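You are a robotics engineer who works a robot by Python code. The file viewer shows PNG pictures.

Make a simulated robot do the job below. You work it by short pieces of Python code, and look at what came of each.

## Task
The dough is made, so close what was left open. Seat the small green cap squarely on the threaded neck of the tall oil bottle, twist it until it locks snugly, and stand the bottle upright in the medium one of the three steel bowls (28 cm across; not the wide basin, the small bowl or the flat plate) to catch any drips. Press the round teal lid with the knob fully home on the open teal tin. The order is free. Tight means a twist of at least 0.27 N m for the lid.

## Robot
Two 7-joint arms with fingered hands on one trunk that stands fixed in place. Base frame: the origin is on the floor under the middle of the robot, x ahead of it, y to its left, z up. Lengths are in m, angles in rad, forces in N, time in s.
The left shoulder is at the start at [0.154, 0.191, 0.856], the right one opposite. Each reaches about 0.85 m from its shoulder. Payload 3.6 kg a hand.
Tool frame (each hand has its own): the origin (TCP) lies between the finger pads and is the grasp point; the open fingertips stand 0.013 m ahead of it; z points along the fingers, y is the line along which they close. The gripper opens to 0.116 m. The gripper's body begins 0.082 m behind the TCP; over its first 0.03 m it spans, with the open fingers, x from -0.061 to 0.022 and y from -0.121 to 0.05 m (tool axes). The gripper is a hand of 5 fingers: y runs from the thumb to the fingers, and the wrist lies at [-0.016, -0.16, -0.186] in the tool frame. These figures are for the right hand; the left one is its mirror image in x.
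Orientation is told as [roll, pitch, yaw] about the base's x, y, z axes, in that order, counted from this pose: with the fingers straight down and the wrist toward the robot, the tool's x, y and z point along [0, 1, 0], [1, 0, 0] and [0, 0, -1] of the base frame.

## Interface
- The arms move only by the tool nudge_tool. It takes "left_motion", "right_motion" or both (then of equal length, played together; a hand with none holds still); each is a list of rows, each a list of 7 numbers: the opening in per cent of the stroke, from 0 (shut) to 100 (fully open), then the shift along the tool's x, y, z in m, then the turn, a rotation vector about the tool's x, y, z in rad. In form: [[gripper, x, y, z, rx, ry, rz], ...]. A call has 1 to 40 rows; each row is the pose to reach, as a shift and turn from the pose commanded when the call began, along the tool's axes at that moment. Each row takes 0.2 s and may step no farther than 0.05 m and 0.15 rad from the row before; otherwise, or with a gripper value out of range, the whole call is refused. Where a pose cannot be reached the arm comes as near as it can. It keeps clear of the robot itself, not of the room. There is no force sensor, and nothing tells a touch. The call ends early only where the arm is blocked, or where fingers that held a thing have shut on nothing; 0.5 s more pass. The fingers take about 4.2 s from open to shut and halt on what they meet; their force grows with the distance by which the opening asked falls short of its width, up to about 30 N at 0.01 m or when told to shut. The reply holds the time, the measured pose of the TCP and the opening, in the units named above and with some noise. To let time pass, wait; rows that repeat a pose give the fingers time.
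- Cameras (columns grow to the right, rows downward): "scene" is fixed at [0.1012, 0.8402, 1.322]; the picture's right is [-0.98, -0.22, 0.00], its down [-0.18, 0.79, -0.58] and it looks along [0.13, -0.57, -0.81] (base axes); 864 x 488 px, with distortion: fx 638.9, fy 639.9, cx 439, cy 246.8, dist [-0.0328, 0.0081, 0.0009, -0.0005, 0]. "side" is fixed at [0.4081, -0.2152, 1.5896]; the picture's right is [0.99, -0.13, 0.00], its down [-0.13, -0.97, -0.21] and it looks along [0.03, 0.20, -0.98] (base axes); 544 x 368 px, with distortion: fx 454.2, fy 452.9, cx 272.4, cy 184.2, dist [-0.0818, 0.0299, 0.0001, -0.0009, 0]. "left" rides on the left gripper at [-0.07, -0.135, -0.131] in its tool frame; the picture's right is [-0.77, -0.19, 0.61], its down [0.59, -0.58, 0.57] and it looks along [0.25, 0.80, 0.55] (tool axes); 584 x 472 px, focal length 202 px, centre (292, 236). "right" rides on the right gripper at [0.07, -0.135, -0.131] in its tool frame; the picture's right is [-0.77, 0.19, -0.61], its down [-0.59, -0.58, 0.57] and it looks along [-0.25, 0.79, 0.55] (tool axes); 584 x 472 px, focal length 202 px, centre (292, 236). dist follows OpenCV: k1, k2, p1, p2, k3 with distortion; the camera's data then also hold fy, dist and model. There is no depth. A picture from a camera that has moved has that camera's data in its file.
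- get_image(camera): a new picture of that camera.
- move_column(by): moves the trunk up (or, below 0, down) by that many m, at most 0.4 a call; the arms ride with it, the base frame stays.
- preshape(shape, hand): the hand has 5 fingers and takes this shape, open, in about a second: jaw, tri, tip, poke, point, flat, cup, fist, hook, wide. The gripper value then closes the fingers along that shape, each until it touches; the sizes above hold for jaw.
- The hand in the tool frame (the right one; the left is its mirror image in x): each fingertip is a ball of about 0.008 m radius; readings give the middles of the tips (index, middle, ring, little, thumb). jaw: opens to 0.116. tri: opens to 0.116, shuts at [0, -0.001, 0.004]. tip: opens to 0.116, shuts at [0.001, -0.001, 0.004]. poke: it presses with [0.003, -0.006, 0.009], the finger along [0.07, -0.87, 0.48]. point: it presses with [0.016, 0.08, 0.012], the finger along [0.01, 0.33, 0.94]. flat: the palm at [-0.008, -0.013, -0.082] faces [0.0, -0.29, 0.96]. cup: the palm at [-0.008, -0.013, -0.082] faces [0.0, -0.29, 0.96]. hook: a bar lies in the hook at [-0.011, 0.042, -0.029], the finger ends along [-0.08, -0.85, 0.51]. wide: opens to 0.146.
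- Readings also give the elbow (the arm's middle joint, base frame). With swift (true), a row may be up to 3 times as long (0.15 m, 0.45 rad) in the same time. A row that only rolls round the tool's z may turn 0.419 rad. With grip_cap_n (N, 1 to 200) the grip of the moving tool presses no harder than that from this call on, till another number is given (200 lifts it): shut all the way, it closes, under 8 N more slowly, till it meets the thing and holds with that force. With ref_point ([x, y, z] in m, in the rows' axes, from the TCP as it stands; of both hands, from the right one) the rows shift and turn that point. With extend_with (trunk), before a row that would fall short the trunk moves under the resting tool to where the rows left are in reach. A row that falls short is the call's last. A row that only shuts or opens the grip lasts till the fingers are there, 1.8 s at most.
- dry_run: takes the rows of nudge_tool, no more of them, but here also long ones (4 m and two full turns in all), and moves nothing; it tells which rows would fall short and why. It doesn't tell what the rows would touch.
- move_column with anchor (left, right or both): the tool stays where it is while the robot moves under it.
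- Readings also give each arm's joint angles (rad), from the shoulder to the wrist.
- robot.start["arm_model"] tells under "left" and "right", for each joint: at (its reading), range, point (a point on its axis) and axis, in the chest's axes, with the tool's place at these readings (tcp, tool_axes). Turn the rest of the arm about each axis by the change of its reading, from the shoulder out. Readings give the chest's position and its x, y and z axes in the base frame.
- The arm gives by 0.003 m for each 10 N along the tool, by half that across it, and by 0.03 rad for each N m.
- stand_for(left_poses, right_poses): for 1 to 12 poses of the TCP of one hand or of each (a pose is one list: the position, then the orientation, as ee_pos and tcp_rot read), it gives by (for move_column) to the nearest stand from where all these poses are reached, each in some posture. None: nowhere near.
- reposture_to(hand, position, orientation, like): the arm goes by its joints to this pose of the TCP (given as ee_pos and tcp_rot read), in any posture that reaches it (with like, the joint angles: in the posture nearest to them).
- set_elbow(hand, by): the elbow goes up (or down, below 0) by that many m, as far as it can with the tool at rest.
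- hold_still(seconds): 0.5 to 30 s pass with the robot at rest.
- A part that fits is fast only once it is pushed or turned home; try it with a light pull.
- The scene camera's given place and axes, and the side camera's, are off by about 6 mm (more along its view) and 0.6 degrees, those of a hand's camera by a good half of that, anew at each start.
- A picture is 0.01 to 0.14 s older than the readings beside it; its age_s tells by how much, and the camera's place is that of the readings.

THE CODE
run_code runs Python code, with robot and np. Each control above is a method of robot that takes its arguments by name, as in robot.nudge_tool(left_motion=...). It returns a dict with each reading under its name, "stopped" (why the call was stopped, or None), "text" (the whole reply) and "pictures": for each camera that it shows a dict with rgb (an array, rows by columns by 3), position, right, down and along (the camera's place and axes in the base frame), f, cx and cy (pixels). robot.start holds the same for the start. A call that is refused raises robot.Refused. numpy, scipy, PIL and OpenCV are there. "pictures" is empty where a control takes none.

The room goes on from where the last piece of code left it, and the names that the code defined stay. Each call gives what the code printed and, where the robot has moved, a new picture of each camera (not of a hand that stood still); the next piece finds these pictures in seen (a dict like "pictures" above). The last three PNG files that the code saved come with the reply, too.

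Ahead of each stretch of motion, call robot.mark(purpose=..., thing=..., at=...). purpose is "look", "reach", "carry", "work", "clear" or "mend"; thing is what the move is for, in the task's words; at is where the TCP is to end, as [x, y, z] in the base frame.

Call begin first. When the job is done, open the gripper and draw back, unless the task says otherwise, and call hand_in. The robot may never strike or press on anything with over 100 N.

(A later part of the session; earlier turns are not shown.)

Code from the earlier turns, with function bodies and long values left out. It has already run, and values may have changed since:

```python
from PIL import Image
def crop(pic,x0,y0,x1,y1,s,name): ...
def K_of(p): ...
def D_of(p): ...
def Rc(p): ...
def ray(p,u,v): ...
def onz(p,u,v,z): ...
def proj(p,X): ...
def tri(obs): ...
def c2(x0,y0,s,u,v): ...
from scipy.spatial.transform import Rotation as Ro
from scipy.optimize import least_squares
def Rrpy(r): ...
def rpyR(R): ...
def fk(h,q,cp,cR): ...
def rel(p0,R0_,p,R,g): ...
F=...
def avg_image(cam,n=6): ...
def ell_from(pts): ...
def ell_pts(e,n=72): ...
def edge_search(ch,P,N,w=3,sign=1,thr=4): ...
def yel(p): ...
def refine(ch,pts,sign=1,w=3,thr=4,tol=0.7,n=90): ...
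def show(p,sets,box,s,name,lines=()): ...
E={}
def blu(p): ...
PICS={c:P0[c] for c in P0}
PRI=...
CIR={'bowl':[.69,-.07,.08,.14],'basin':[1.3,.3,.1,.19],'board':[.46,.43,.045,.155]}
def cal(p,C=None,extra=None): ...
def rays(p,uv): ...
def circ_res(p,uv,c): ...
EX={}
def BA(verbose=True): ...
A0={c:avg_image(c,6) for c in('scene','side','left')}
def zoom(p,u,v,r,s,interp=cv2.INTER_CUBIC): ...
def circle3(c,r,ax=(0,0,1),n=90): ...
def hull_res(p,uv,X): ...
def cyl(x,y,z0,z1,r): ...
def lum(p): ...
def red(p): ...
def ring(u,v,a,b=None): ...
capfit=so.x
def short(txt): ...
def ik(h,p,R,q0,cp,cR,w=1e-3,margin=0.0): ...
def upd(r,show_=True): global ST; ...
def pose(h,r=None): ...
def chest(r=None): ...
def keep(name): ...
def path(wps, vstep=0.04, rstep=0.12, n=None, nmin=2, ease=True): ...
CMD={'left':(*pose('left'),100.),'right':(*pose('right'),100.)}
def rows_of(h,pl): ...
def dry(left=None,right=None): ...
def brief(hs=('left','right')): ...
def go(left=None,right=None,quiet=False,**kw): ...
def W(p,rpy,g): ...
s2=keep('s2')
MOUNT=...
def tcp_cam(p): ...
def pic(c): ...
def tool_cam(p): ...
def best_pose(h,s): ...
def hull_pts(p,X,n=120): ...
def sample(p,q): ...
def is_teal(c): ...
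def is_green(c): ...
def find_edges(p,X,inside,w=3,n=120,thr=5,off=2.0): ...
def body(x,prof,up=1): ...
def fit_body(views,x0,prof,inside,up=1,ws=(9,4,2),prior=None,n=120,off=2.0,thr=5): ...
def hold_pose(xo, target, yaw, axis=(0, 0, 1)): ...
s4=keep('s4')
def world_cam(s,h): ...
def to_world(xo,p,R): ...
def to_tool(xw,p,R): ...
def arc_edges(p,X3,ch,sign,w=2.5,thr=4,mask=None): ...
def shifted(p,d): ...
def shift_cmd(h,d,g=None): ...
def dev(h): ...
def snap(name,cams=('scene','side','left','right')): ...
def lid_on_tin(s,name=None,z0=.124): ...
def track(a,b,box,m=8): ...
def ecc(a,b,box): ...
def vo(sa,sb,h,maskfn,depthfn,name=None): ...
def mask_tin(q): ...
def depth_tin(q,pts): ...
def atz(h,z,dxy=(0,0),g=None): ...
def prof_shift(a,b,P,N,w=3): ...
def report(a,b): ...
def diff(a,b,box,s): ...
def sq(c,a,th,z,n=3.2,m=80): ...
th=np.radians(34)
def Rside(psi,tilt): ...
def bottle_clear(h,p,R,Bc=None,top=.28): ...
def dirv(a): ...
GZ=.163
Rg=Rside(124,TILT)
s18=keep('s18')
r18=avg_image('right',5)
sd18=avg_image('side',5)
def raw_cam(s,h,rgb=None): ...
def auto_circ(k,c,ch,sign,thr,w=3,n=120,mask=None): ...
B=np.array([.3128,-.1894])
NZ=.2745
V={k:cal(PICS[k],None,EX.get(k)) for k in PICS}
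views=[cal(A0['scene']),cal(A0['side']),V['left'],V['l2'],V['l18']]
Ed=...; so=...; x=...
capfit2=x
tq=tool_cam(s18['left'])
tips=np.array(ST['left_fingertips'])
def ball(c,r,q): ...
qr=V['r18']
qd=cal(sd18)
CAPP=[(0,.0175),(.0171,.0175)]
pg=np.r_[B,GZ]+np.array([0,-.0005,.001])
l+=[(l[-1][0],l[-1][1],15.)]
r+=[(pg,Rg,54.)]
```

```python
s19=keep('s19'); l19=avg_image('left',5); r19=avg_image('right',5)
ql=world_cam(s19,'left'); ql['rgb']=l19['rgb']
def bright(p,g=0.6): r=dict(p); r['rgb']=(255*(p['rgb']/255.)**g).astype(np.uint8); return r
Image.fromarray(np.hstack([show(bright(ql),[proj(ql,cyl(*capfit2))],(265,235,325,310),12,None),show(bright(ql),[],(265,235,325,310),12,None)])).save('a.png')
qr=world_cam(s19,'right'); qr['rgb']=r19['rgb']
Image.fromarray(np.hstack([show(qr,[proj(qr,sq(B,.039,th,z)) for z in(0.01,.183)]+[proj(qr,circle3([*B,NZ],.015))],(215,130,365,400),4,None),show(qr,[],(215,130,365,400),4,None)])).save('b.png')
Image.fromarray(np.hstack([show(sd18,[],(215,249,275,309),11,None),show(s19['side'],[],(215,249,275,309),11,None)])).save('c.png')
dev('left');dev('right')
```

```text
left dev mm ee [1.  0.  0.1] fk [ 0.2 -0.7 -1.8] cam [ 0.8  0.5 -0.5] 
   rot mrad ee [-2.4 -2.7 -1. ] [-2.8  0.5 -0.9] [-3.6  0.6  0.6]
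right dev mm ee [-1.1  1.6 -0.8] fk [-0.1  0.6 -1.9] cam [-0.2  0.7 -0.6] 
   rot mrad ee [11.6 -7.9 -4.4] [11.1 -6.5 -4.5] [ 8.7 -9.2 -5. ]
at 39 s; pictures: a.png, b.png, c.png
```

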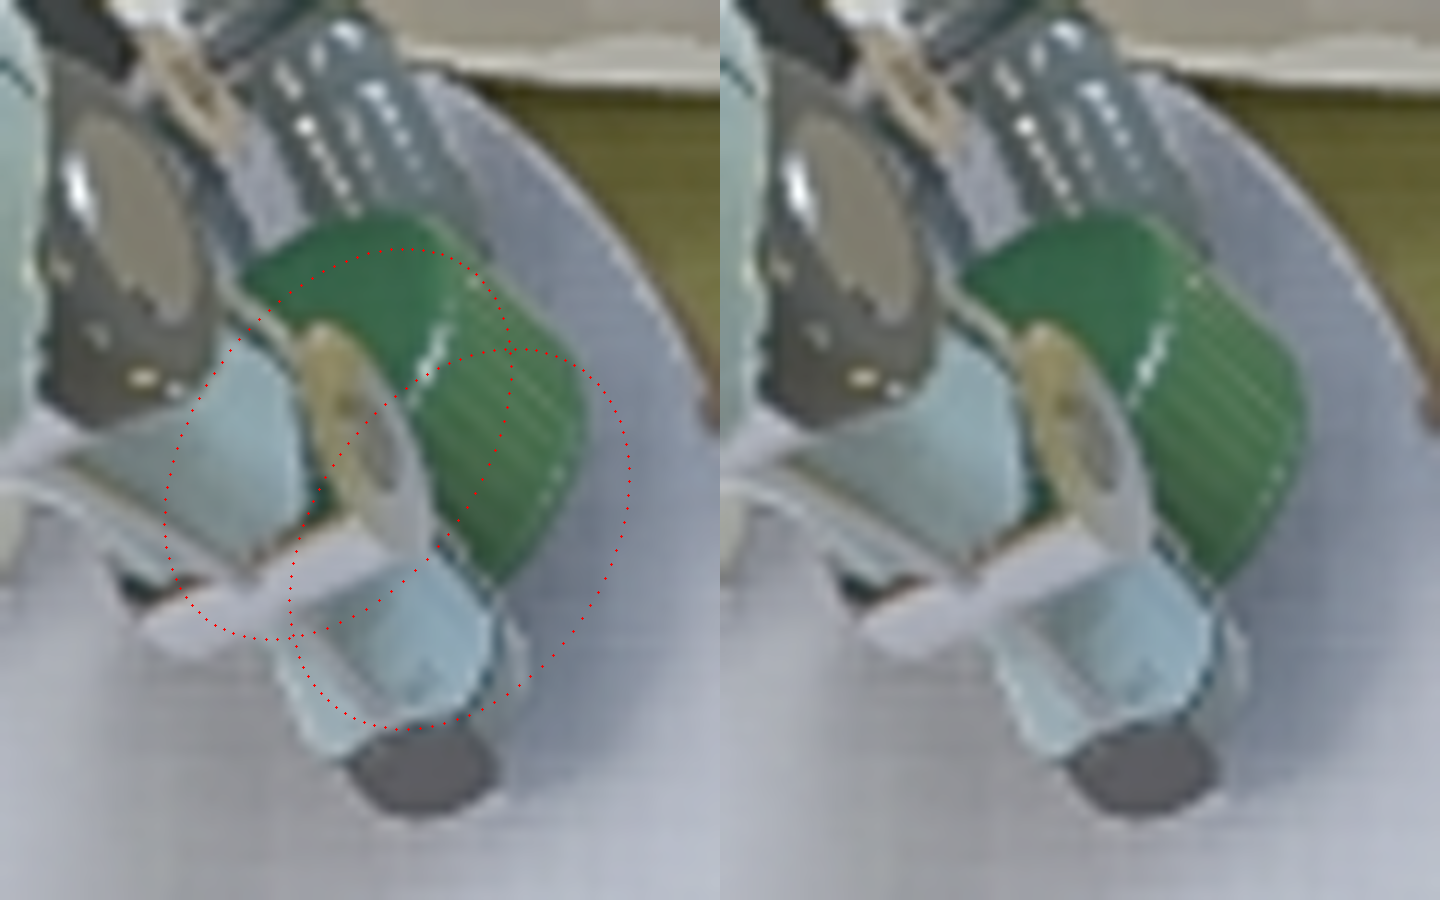

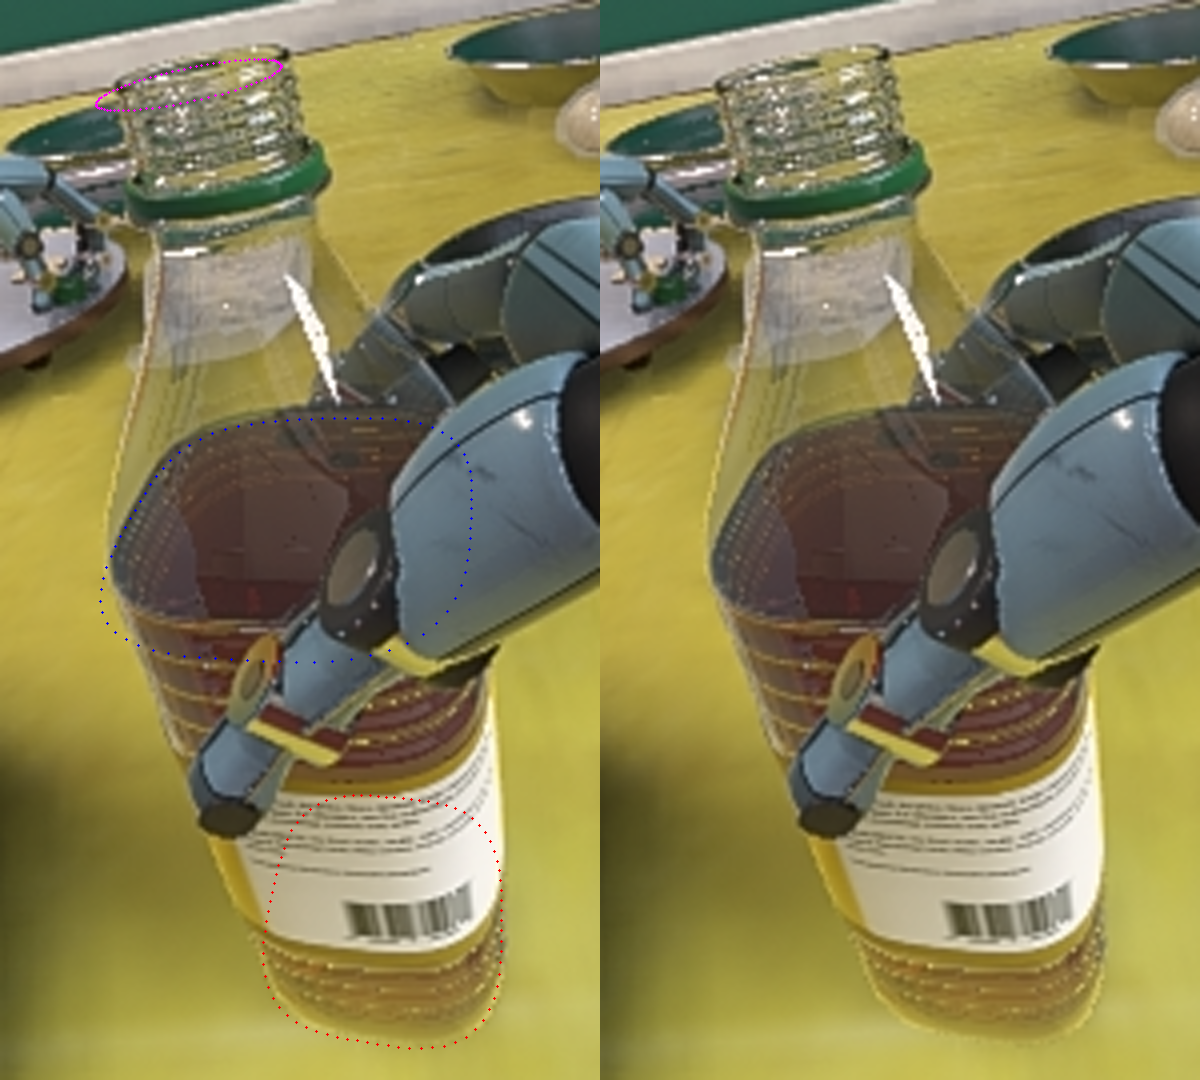

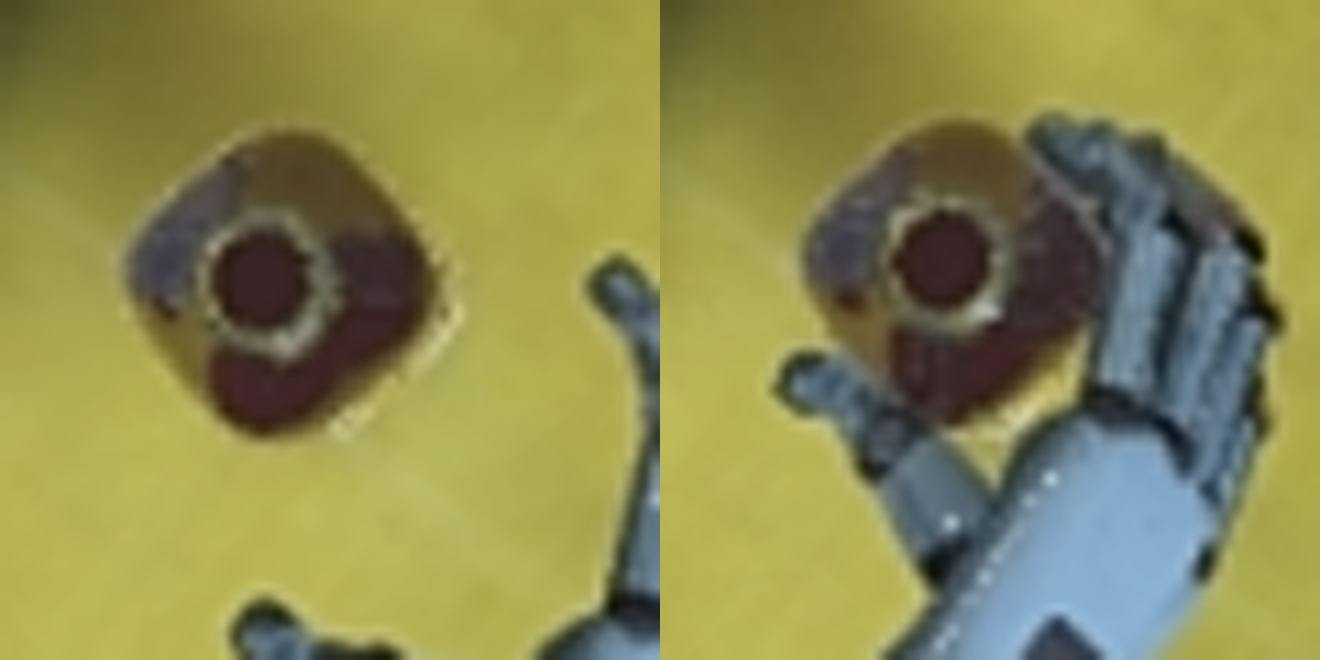

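```python
tq=tool_cam(s19['left']); tq['rgb']=l19['rgb']
sil=np.array([c2(265,235,12,*x) for x in[(250,272),(285,246),(320,226),(370,209),(410,212),(445,228),(485,262),(520,302),(555,335),(578,372),(586,415),(578,470),(555,525),(525,568)]])
top=np.array([c2(265,235,12,*x) for x in[(462,285),(450,325),(432,365),(412,402)]])
def curve_res(p,uv,X):
    Pq=proj(p,X); out=[]
    for a in uv:
        i=np.argmin(np.linalg.norm(Pq-a,axis=1)); t=Pq[(i+1)%len(Pq)]-Pq[i-1]; t/=np.linalg.norm(t); e=a-Pq[i]; out.append(e[0]*t[1]-e[1]*t[0])
    return np.array(out)
# where the chamfer's highlight lies, from the resting view
top18=np.array([c2(280,260,12,*x) for x in[(580,325),(572,375),(535,450),(447,522),(410,533)]])
for r_ in(.0175,.017,.0165,.016): print(r_,circ_res(V['l18'],top18,np.array([*capfit2[:2],capfit2[3],r_])))
def f(x): return np.r_[hull_res(tq,sil,body(x,CAPP,-1)),curve_res(tq,top,body(x,[(.0172,.0165)],-1))]
so=least_squares(f,[0,0.002,.01,0,0],x_scale=[.01]*3+[.2]*2); xc=so.x
print('cap in tool',xc,so.fun.std(),np.sqrt(np.diag(np.linalg.inv(so.jac.T@so.jac)))*.3)
bp,bR,_=best_pose('left',s19); print('rest would be',to_tool(np.r_[capfit2[:3],0,0],bp,bR))
show(bright(tq),[proj(tq,body(xc,CAPP,-1))],(265,235,325,310),12,'a.png')
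show(r19,[],(235,132,305,197),14,'b.png')
print('neck shift side',ecc(sd18,s19['side'],(233,268,245,280)))
show(s19['scene'],[],(410,125,480,240),8,'c.png');
```

```text
0.0175 [1.0396 1.1088 1.1956 1.2799 1.2893]
0.017 [0.6142 0.6983 0.789  0.835  0.8227]
0.0165 [0.1901 0.2891 0.384  0.392  0.3578]
0.016 [-0.2327 -0.1185 -0.0194 -0.0493 -0.1054]
cap in tool [ 0.0003  0.0033  0.0131 -0.0248  0.1557] 0.19388778404391252 [0.0005 0.0018 0.0016 0.0162 0.0171]
rest would be [-0.0005  0.0002  0.016  -0.003  -0.0002]
neck shift side [ 1.91 -1.83]
at 39 s; pictures: a.png, b.png, c.png
```

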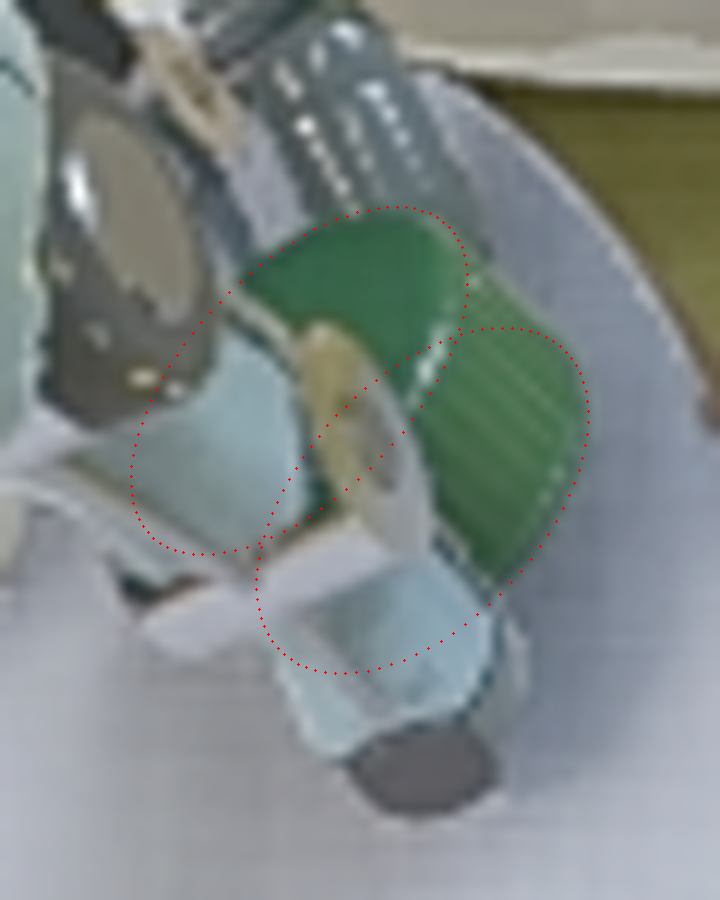

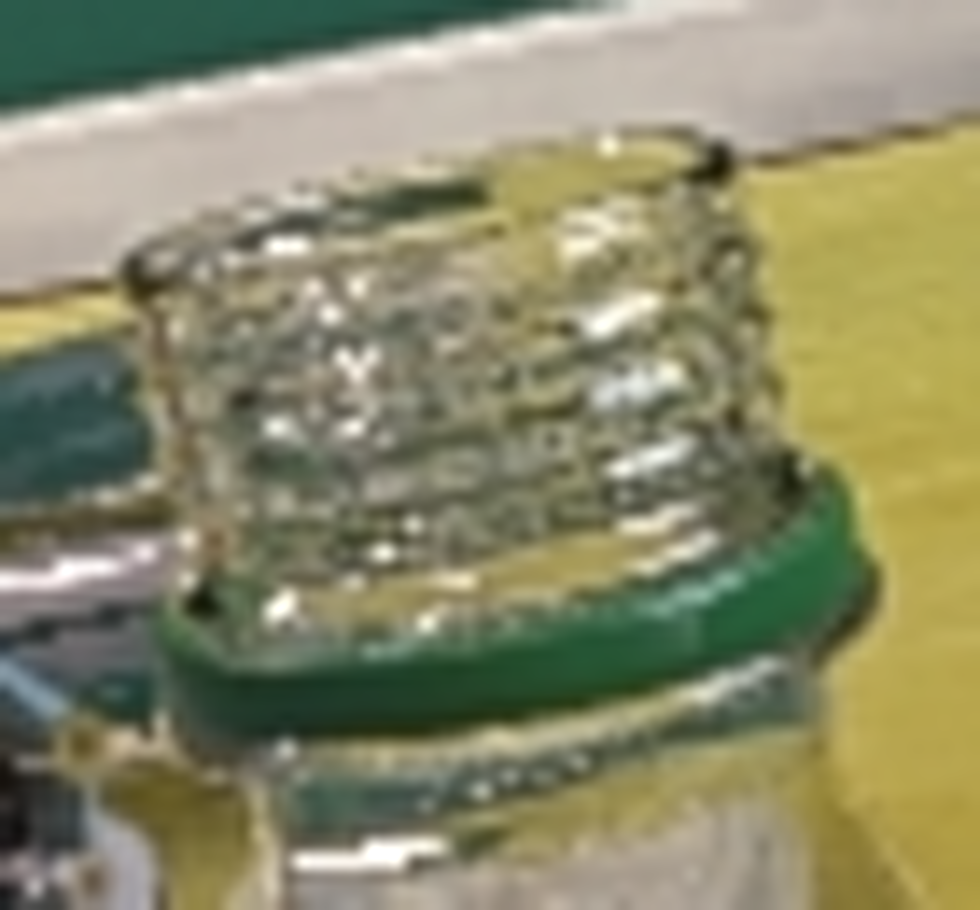

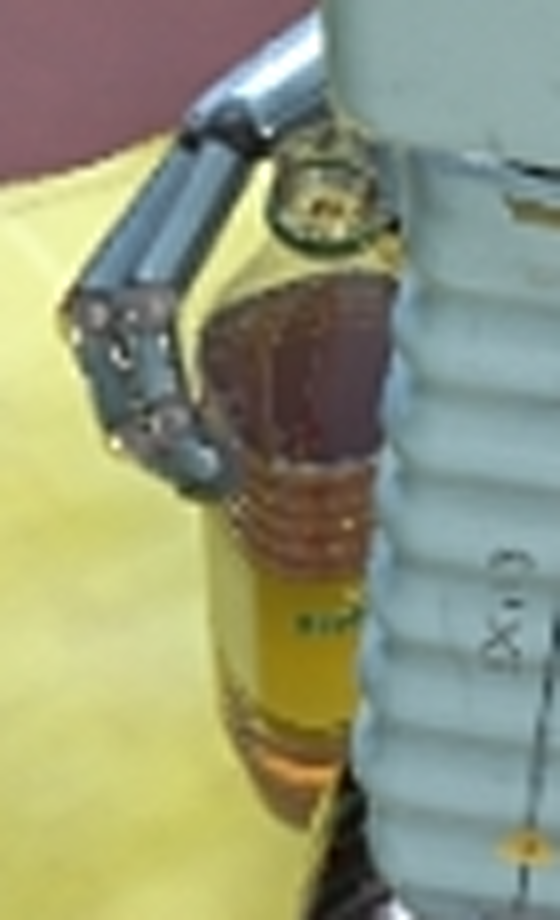

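```python
def f(x): return np.r_[hull_res(tq,sil,body(x,CAPP,-1)),curve_res(tq,top,body(x,[(.0172,.0161)],-1)),(x[0]-0)/.002*.3,(x[1]-.001)/.002*.3]
so=least_squares(f,xc,x_scale=[.01]*3+[.2]*2); xc=so.x; print(xc,so.fun.std())
pr,Rr,gr=CMD['right']
rfix=(pr-0.0044*dirv(36)+[0,0,-.0014],Ro.from_rotvec(-0.034*dirv(126)).as_matrix()@Rr,gr)
def capw(t,yaw,g=15.): return (*hold_pose(xc,t,yaw),g)
lw=[capw([.493,.31,.12],.2),capw([.46,.08,.27],-.45)]
for yaws in(np.arange(-1.3,-.7,.05),np.arange(-1.2,-3.2,-.15)):
    l=lw+[capw([*B,NZ+.012],yaws[0])]+[capw([*B,NZ-.012],y) for y in yaws]; r=[rfix]*len(l)
    print(dict(zip(range(4,40),np.round(yaws,2).tolist())),[x[:200] for x in dry(l,r).split('\n') if 'fingertips at' not in x])
```

```text
[ 0.0003  0.0028  0.0126 -0.0426  0.1582] 0.21796689700153632
{4: -1.3, 5: -1.25, 6: -1.2, 7: -1.15, 8: -1.1, 9: -1.05, 10: -1.0, 11: -0.95, 12: -0.9, 13: -0.85, 14: -0.8, 15: -0.75, 16: -0.7} ["left hand would fall short: row 8, 9, 10, 11, 12, 13, 14, 15, 16 (row 8: the arm would meet the robot's body; short by 0.0 m and 0.052 rad; no clear posture reaches the last pose from here; it does wi"]
{4: -1.2, 5: -1.35, 6: -1.5, 7: -1.65, 8: -1.8, 9: -1.95, 10: -2.1, 11: -2.25, 12: -2.4, 13: -2.55, 14: -2.7, 15: -2.85, 16: -3.0, 17: -3.15} ["left hand would fall short: row 16, 17 (row 16: the arm would meet the robot's body; short by 0.0 m and 3.962 rad; no clear posture reaches the last pose from here; it does with the tool turned by [0."]
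at 39 s; pictures: scene, side
```

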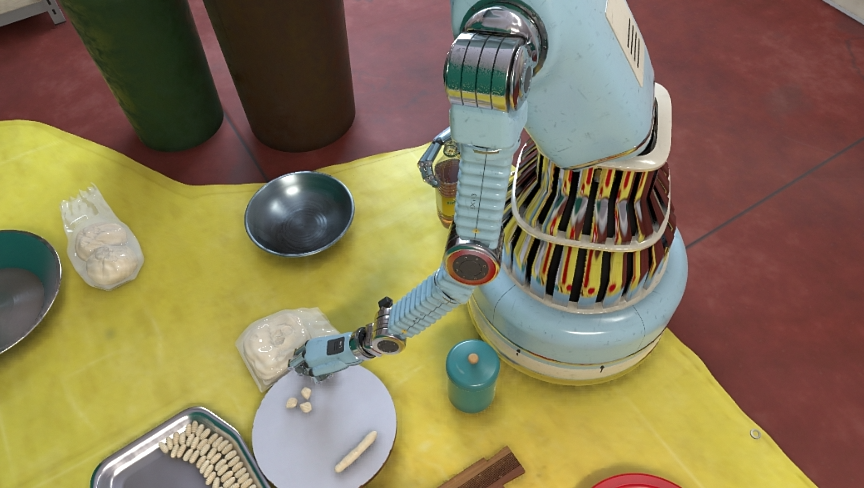

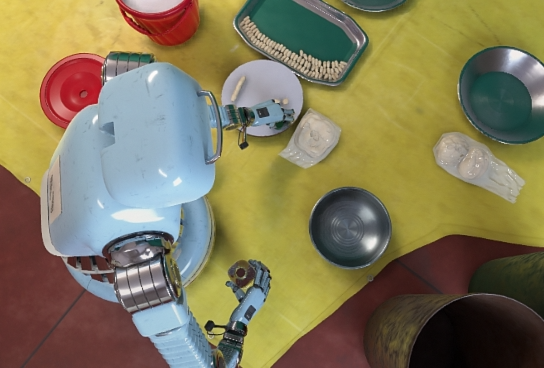

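```python
p0,Rl0,_=CMD['left']
lw=[CMD['left'],(p0+[-.002,-.004,.045],Rl0,15.),capw([.455,.12,.255],-.45),capw([.335,-.15,NZ+.04],-1.16),capw([*B,NZ+.012],-1.2)]
l=path(lw,vstep=.04,rstep=.125)
r=path([CMD['right'],rfix],n=6); r+=[r[-1]]*(len(l)-len(r))
print(len(l),[bottle_clear('left',p,R) for p,R,g in l][-7:]); print(np.array([x[0] for x in l])[-7:])
t=dry(l,r); print([x[:200] for x in t.split('\n') if 'fingertips at' not in x])
assert t.startswith('every')
robot.mark(purpose='carry',thing='small green cap',at=[float(B[0]),float(B[1]),0.275])
go(left=l,right=r);dev('left');dev('right')
```

```text
19 [(0.142, 13), (0.104, 13), (0.072, 13), (0.053, 13), (0.047, 13), (0.04, 13), (0.04, 0)]
[[ 0.3943 -0.0218  0.3104]
 [ 0.3772 -0.0578  0.3177]
 [ 0.36   -0.0928  0.323 ]
 [ 0.3432 -0.1261  0.326 ]
 [ 0.3273 -0.1568  0.3232]
 [ 0.3161 -0.1766  0.3064]
 [ 0.3113 -0.1849  0.2985]]
['every row is in reach']
t 44.1 stopped None
["left joints allow a turn about the tool's z of: [0.698, 0.0]", "right joints allow a turn about the tool's z of: [0.698, -0.175]"]
left [ 0.3136 -0.184   0.2981] [-0.047, -0.161, -1.195] gap 0.0262 err mm [ 2.3  0.9 -0.4] rot [-0.0055  0.0025  0.001 ]
   tips [[-0.0108, 0.0227, 0.0046], [0.0098, 0.0227, 0.005], [0.0261, -0.0249, -0.0649], [0.0383, -0.0272, -0.0716], [-0.0004, -0.0208, 0.0036]] 
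   q [0.374, 0.319, -0.981, 1.894, 0.143, -0.55, -0.166] elbow [0.1434, 0.261, 0.4927]
right [ 0.3085 -0.1913  0.1628] [0.846, -0.037, 0.591] gap 0.0886 err mm [-0.7  1.2  0.2] rot [ 0.0075  0.0014 -0.0021]
   tips [[0.009, 0.0476, 0.0046], [-0.0092, 0.0482, 0.0047], [-0.027, 0.0476, 0.0001], [-0.0447, 0.0464, -0.0169], [-0.0004, -0.0475, 0.0062]] 
   q [0.592, 0.841, -1.412, 0.82, 0.419, 1.07, 1.04] elbow [0.2261, -0.3908, 0.5565]
chest [0.1667, -0.0019, 0.8113]
left dev mm ee [ 2.3  0.9 -0.4] fk [ 2.1 -0.1 -0.6] cam [ 2.4  2.4 -0.7] 
   rot mrad ee [-5.5  2.5  1. ] [-6.7  1.9  0.8] [-5.6  2.9  1.1]
right dev mm ee [-0.7  1.2  0.2] fk [-0.3 -0.4 -1.3] cam [-0.6  0.9 -0.1] 
   rot mrad ee [ 7.5  1.4 -2.1] [ 6.  -2.4 -3. ] [ 4.4 -3.8 -4.4]
at 44 s; pictures: scene, right, left, side
```

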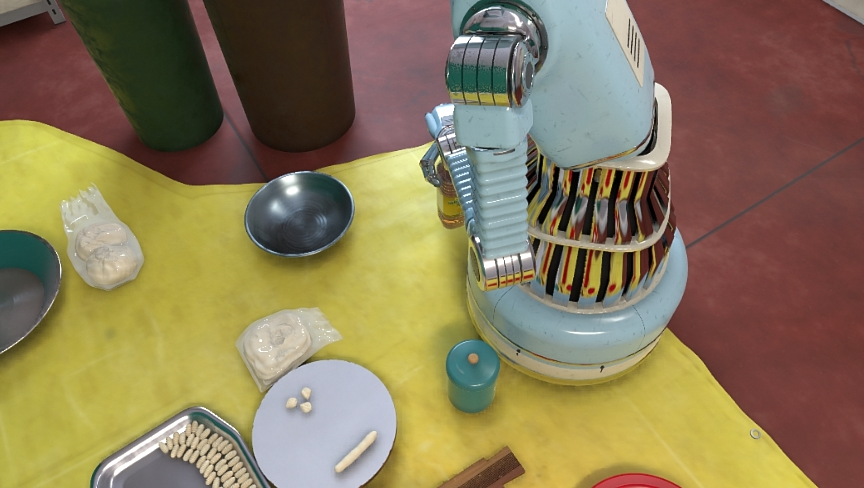

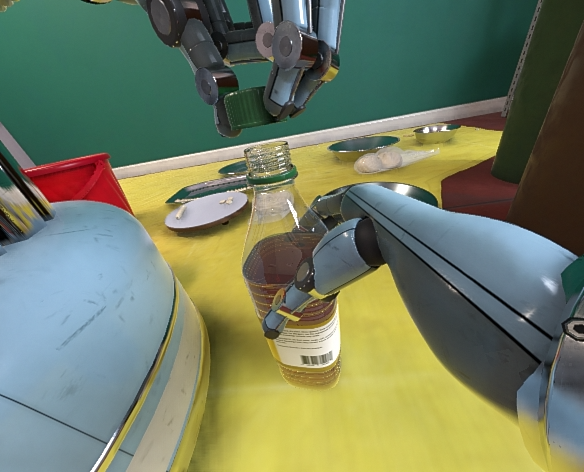

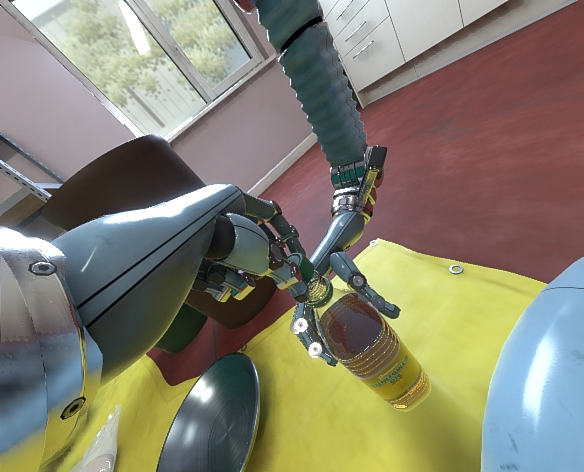

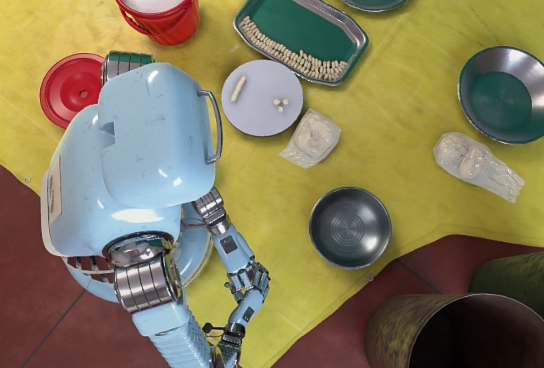

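```python
s20=keep('s20'); l20=avg_image('left',5); r20=avg_image('right',5)
ql=world_cam(s20,'left'); ql['rgb']=l20['rgb']; qr=world_cam(s20,'right'); qr['rgb']=r20['rgb']
bp,bR,_=best_pose('left',s20); cw=to_world(xc,bp,bR); print(cw)
RING=[(-.0205,.0172),(-.0165,.0172)]
nk=np.r_[B,NZ,0,0]
Image.fromarray(np.hstack([show(bright(qr),[proj(qr,body(cw,CAPP)),proj(qr,body(nk,RING+[(0,.0142)]))],(205,70,315,200),7,None),show(bright(qr),[],(205,70,315,200),7,None)])).save('a.png')
Image.fromarray(np.hstack([show(bright(ql),[proj(ql,body(cw,CAPP)),proj(ql,body(nk,RING+[(0,.0142)]))],(278,245,342,320),12,None),show(bright(ql),[],(278,245,342,320),12,None)])).save('b.png')
print('cap moved in hand',ecc(l19,l20,(290,254,310,275)),'neck in right hand',ecc(r19,r20,(246,148,294,185)))
Image.fromarray(np.hstack([show(ql,[proj(ql,sq(B,.039,th,z)) for z in(0.01,.183)],(290,260,440,440),5,None),show(qr,[proj(qr,sq(B,.039,th,z)) for z in(0.01,.183)],(225,220,365,400),5,None)])).save('c.png')
```

```text
[ 0.3151 -0.1884  0.286   0.0024  0.0059]
cap moved in hand [ -1.71 -10.63] neck in right hand [ 0.39 -0.44]
at 44 s; pictures: a.png, b.png, c.png
```

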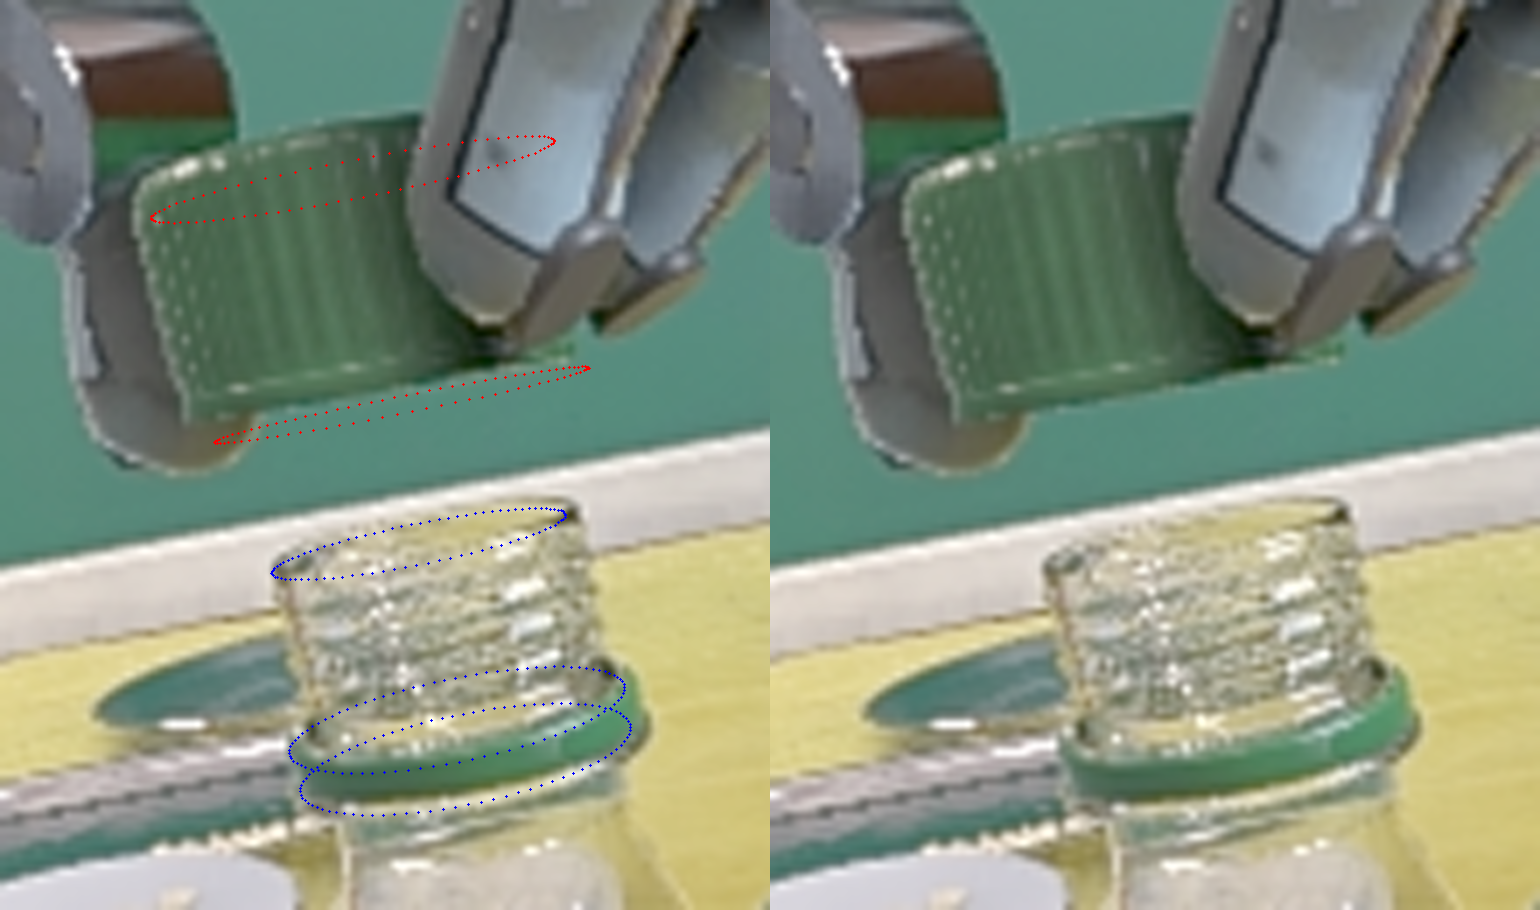

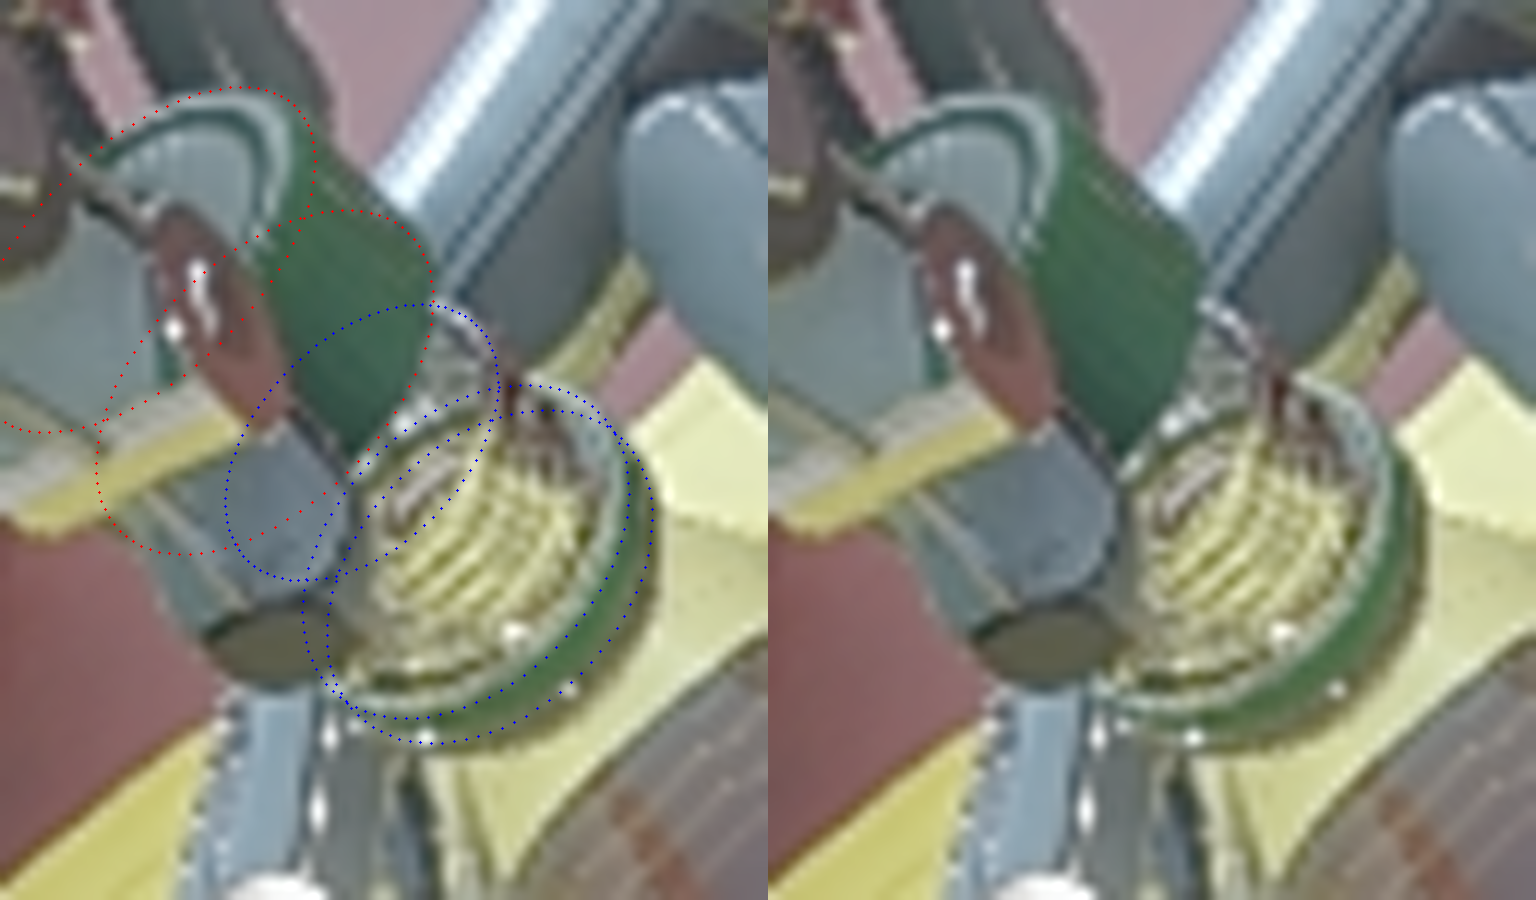

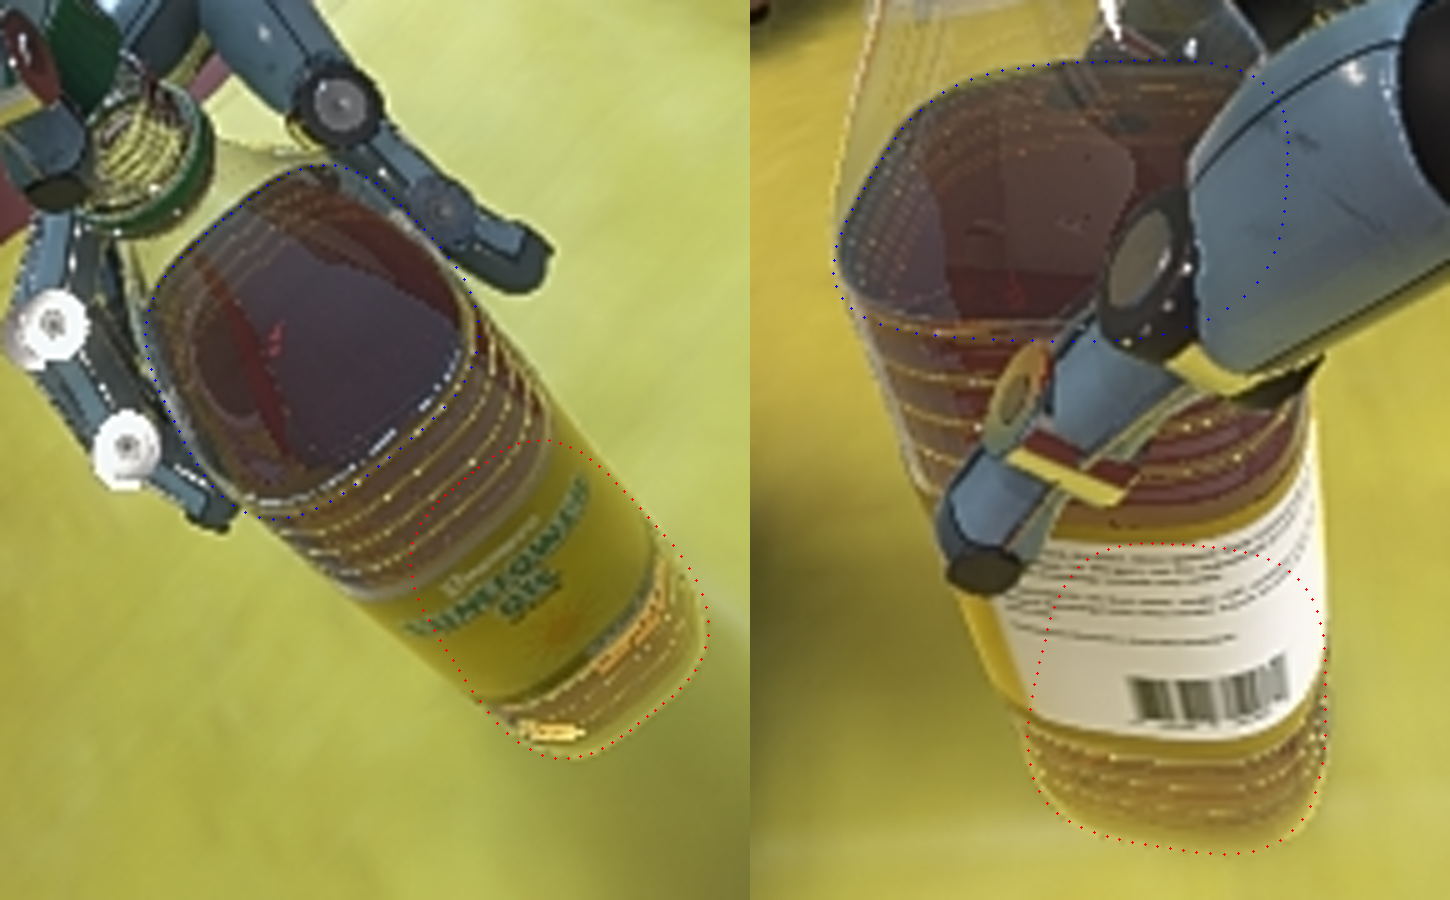

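```python
R_=lambda L:np.array([c2(205,70,7,u-770,v) for u,v in L]); L_=lambda L:np.array([c2(278,245,12,u-768,v) for u,v in L])
capR=R_([(903,205),(913,260),(931,330),(947,385),(1000,418),(1060,407),(1140,392),(1220,376),(1290,364),(1342,350),(935,166),(990,146),(1060,129),(1130,118),(1180,113)])
neckR=R_([(1042,567),(1351,508),(1100,537),(1200,513),(1290,498),(1330,497)])
ringR=R_([(1061,750),(1068,778),(1404,680),(1410,708),(1150,805),(1250,793),(1340,765),(1385,742),(1105,802)])
ringRt=R_([(1150,768),(1250,752),(1340,724)])
ringL=L_([(1413,480),(1415,540),(1398,605),(1360,665),(1300,712),(1240,735),(1180,738),(1375,415),(1330,385)])
ringLt=L_([(1392,470),(1388,550),(1350,625),(1290,682),(1230,708),(1160,712)])
neckL=L_([(1212,299),(1249,331)])
CAPP=[(0,.0175),(.0158,.0175),(.0174,.016)]
def f(x):
    a=shifted(ql,x[:3]);b=shifted(qr,x[3:6]); cp_=[(0,.0175),(x[17]-.0016,.0175),(x[17],.016)]; C=body(x[6:11],cp_); n=np.r_[x[11:14],0,0]; RG=[(x[14],.0175),(x[15],.0175)]; NT=body(n,[(0,x[16])])
    return np.concatenate([x[:6]/.0015*.3,hull_res(a,sil,C),curve_res(a,top,body(x[6:11],[(x[17]-.0002,.0161)])),hull_res(b,capR,C),hull_res(b,neckR,NT),hull_res(a,neckL,NT),
       hull_res(b,ringR,body(n,RG)),hull_res(a,ringL,body(n,RG)),curve_res(b,ringRt,body(n,RG[1:])),curve_res(a,ringLt,body(n,RG[1:]))])
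so=least_squares(f,np.r_[np.zeros(6),cw,B,NZ,-.0205,-.0165,.0145,.0174],x_scale=.01); x=so.x
print('shifts',x[:6],'\ncap',x[6:11],'neck',x[11:14],'ring',x[14:16],'neck r',x[16],'cap h',x[17],so.fun.std())
Cv=np.linalg.inv(so.jac.T@so.jac)*.3**2; print('offset',x[6:9]-x[11:14],[np.sqrt(Cv[6+i,6+i]+Cv[11+i,11+i]-2*Cv[6+i,11+i]) for i in range(3)],np.sqrt(np.diag(Cv)[9:11]))
J20=x.copy(); CAPP=[(0,.0175),(x[17]-.0016,.0175),(x[17],.016)]; RING=[(x[14],.0175),(x[15],.0175)]
a=shifted(ql,x[:3]);b=shifted(qr,x[3:6]); nk=np.r_[x[11:14],0,0]
xc2=to_tool(x[6:11],bp+x[:3],bR);print('cap in tool',xc2)
Image.fromarray(np.hstack([show(bright(b),[proj(b,body(x[6:11],CAPP)),proj(b,body(nk,RING+[(0,x[16])]))],(205,70,315,200),7,None)[:900],show(bright(a),[proj(a,body(x[6:11],CAPP)),proj(a,body(nk,RING+[(0,x[16])]))],(278,245,342,320),12,None)])).save('a.png')
```

```text
shifts [ 0.    -0.001  0.    -0.     0.001 -0.   ] 
cap [ 0.3132 -0.1874  0.2878  0.0099  0.0072] neck [ 0.3125 -0.1899  0.2753] ring [-0.02   -0.0165] neck r 0.014766135304449557 cap h 0.017621074450160614 0.2656951731024446
offset [0.0007 0.0025 0.0125] [np.float64(0.00016001644245700533), np.float64(0.00020230512711106314), np.float64(0.00015296951603428342)] [0.0063 0.0076]
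cap in tool [-0.0008  0.0006  0.0105 -0.0352  0.1598]
at 44 s; pictures: a.png
```

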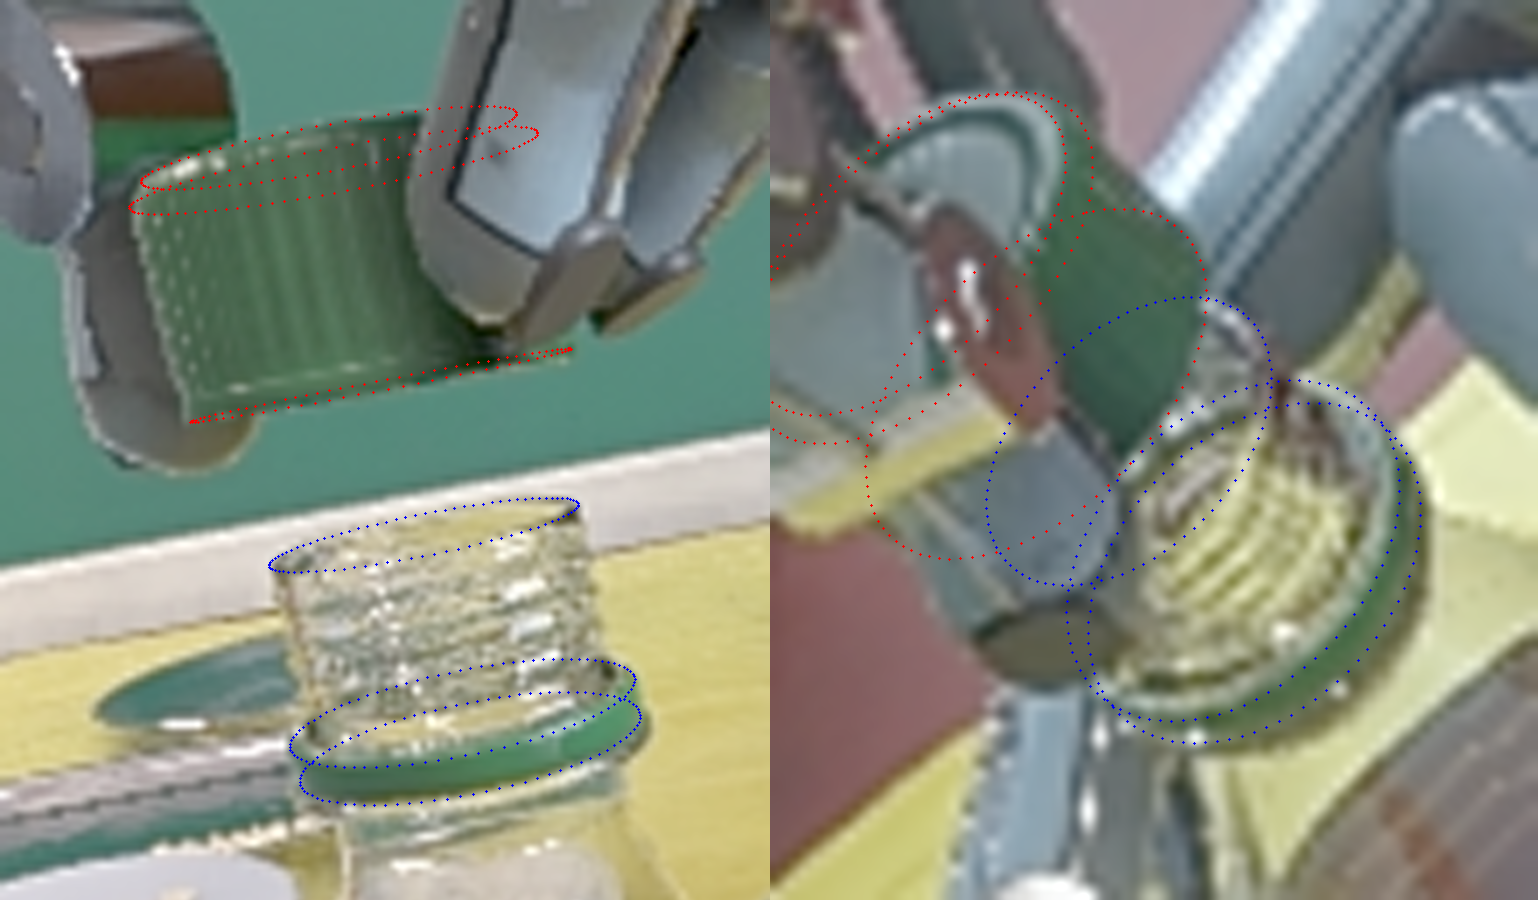

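```python
pc,Rcmd,_=CMD['left']; ccmd=to_world(xc2,pc,Rcmd); bias=J20[6:11]-ccmd; print(bias)
NK=J20[11:14].copy()
def capcmd(dz,yaw,g=15.,xo=None,b=None):
    b=bias if b is None else b
    return (*hold_pose(xc2 if xo is None else xo,NK+[0,0,dz]-b[:3],yaw,(-b[3]*.7,-b[4]*.7,1)),float(g))
robot.mark(purpose='carry',thing='small green cap onto the neck of the oil bottle',at=[.312,-.187,.275])
l=[capcmd(dz,-1.2) for dz in(.008,.004,.001,-.003,-.007,-.0105)]
t=dry(l);print(short(t)); assert t.startswith('every')
go(left=l);dev('left');dev('right')
def look(name,out='a.png'):
    s=snap(name); s['left']['rgb']=avg_image('left',3)['rgb']; s['right']['rgb']=avg_image('right',3)['rgb']
    Image.fromarray(np.hstack([show(bright(s['right']),[],(210,95,330,205),8,None),show(bright(s['left']),[],(268,235,338,315),11,None)])).save(out); return s
s21=look('s21')
```

```text
[ 0.0023  0.     -0.0005  0.0024  0.0059]
every row is in reach
t 45.8 stopped None
["left joints allow a turn about the tool's z of: [0.698, 0.0]"]
left [ 0.3112 -0.1873  0.2771] [-0.037, -0.16, -1.199] gap 0.0268 err mm [0.7 0.2 1.5] rot [-0.0063  0.0028 -0.0019]
   tips [[-0.0091, 0.0224, 0.0052], [0.0098, 0.0227, 0.005], [0.0261, -0.0249, -0.0649], [0.0383, -0.0272, -0.0716], [-0.0004, -0.0208, 0.0036]] 
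   q [0.382, 0.304, -0.99, 1.799, 0.136, -0.473, -0.173] elbow [0.1438, 0.2564, 0.4905]
chest [0.1667, -0.0019, 0.8113]
left dev mm ee [0.7 0.2 1.5] fk [ 0.7  0.2 -1.7] cam [1.9 2.1 1.3] 
   rot mrad ee [-6.3  2.8 -1.9] [-6.9  3.4 -1.2] [-8.6  1.9 -1.6]
right dev mm ee [-0.7  1.1  0.2] fk [-0.3 -0.4 -1.3] cam [-0.6  0.9 -0.1] 
   rot mrad ee [ 7.5  1.4 -2.1] [ 6.  -2.4 -3. ] [ 4.8 -4.3 -4.3]
at 46 s; pictures: scene, left, side, a.png
```

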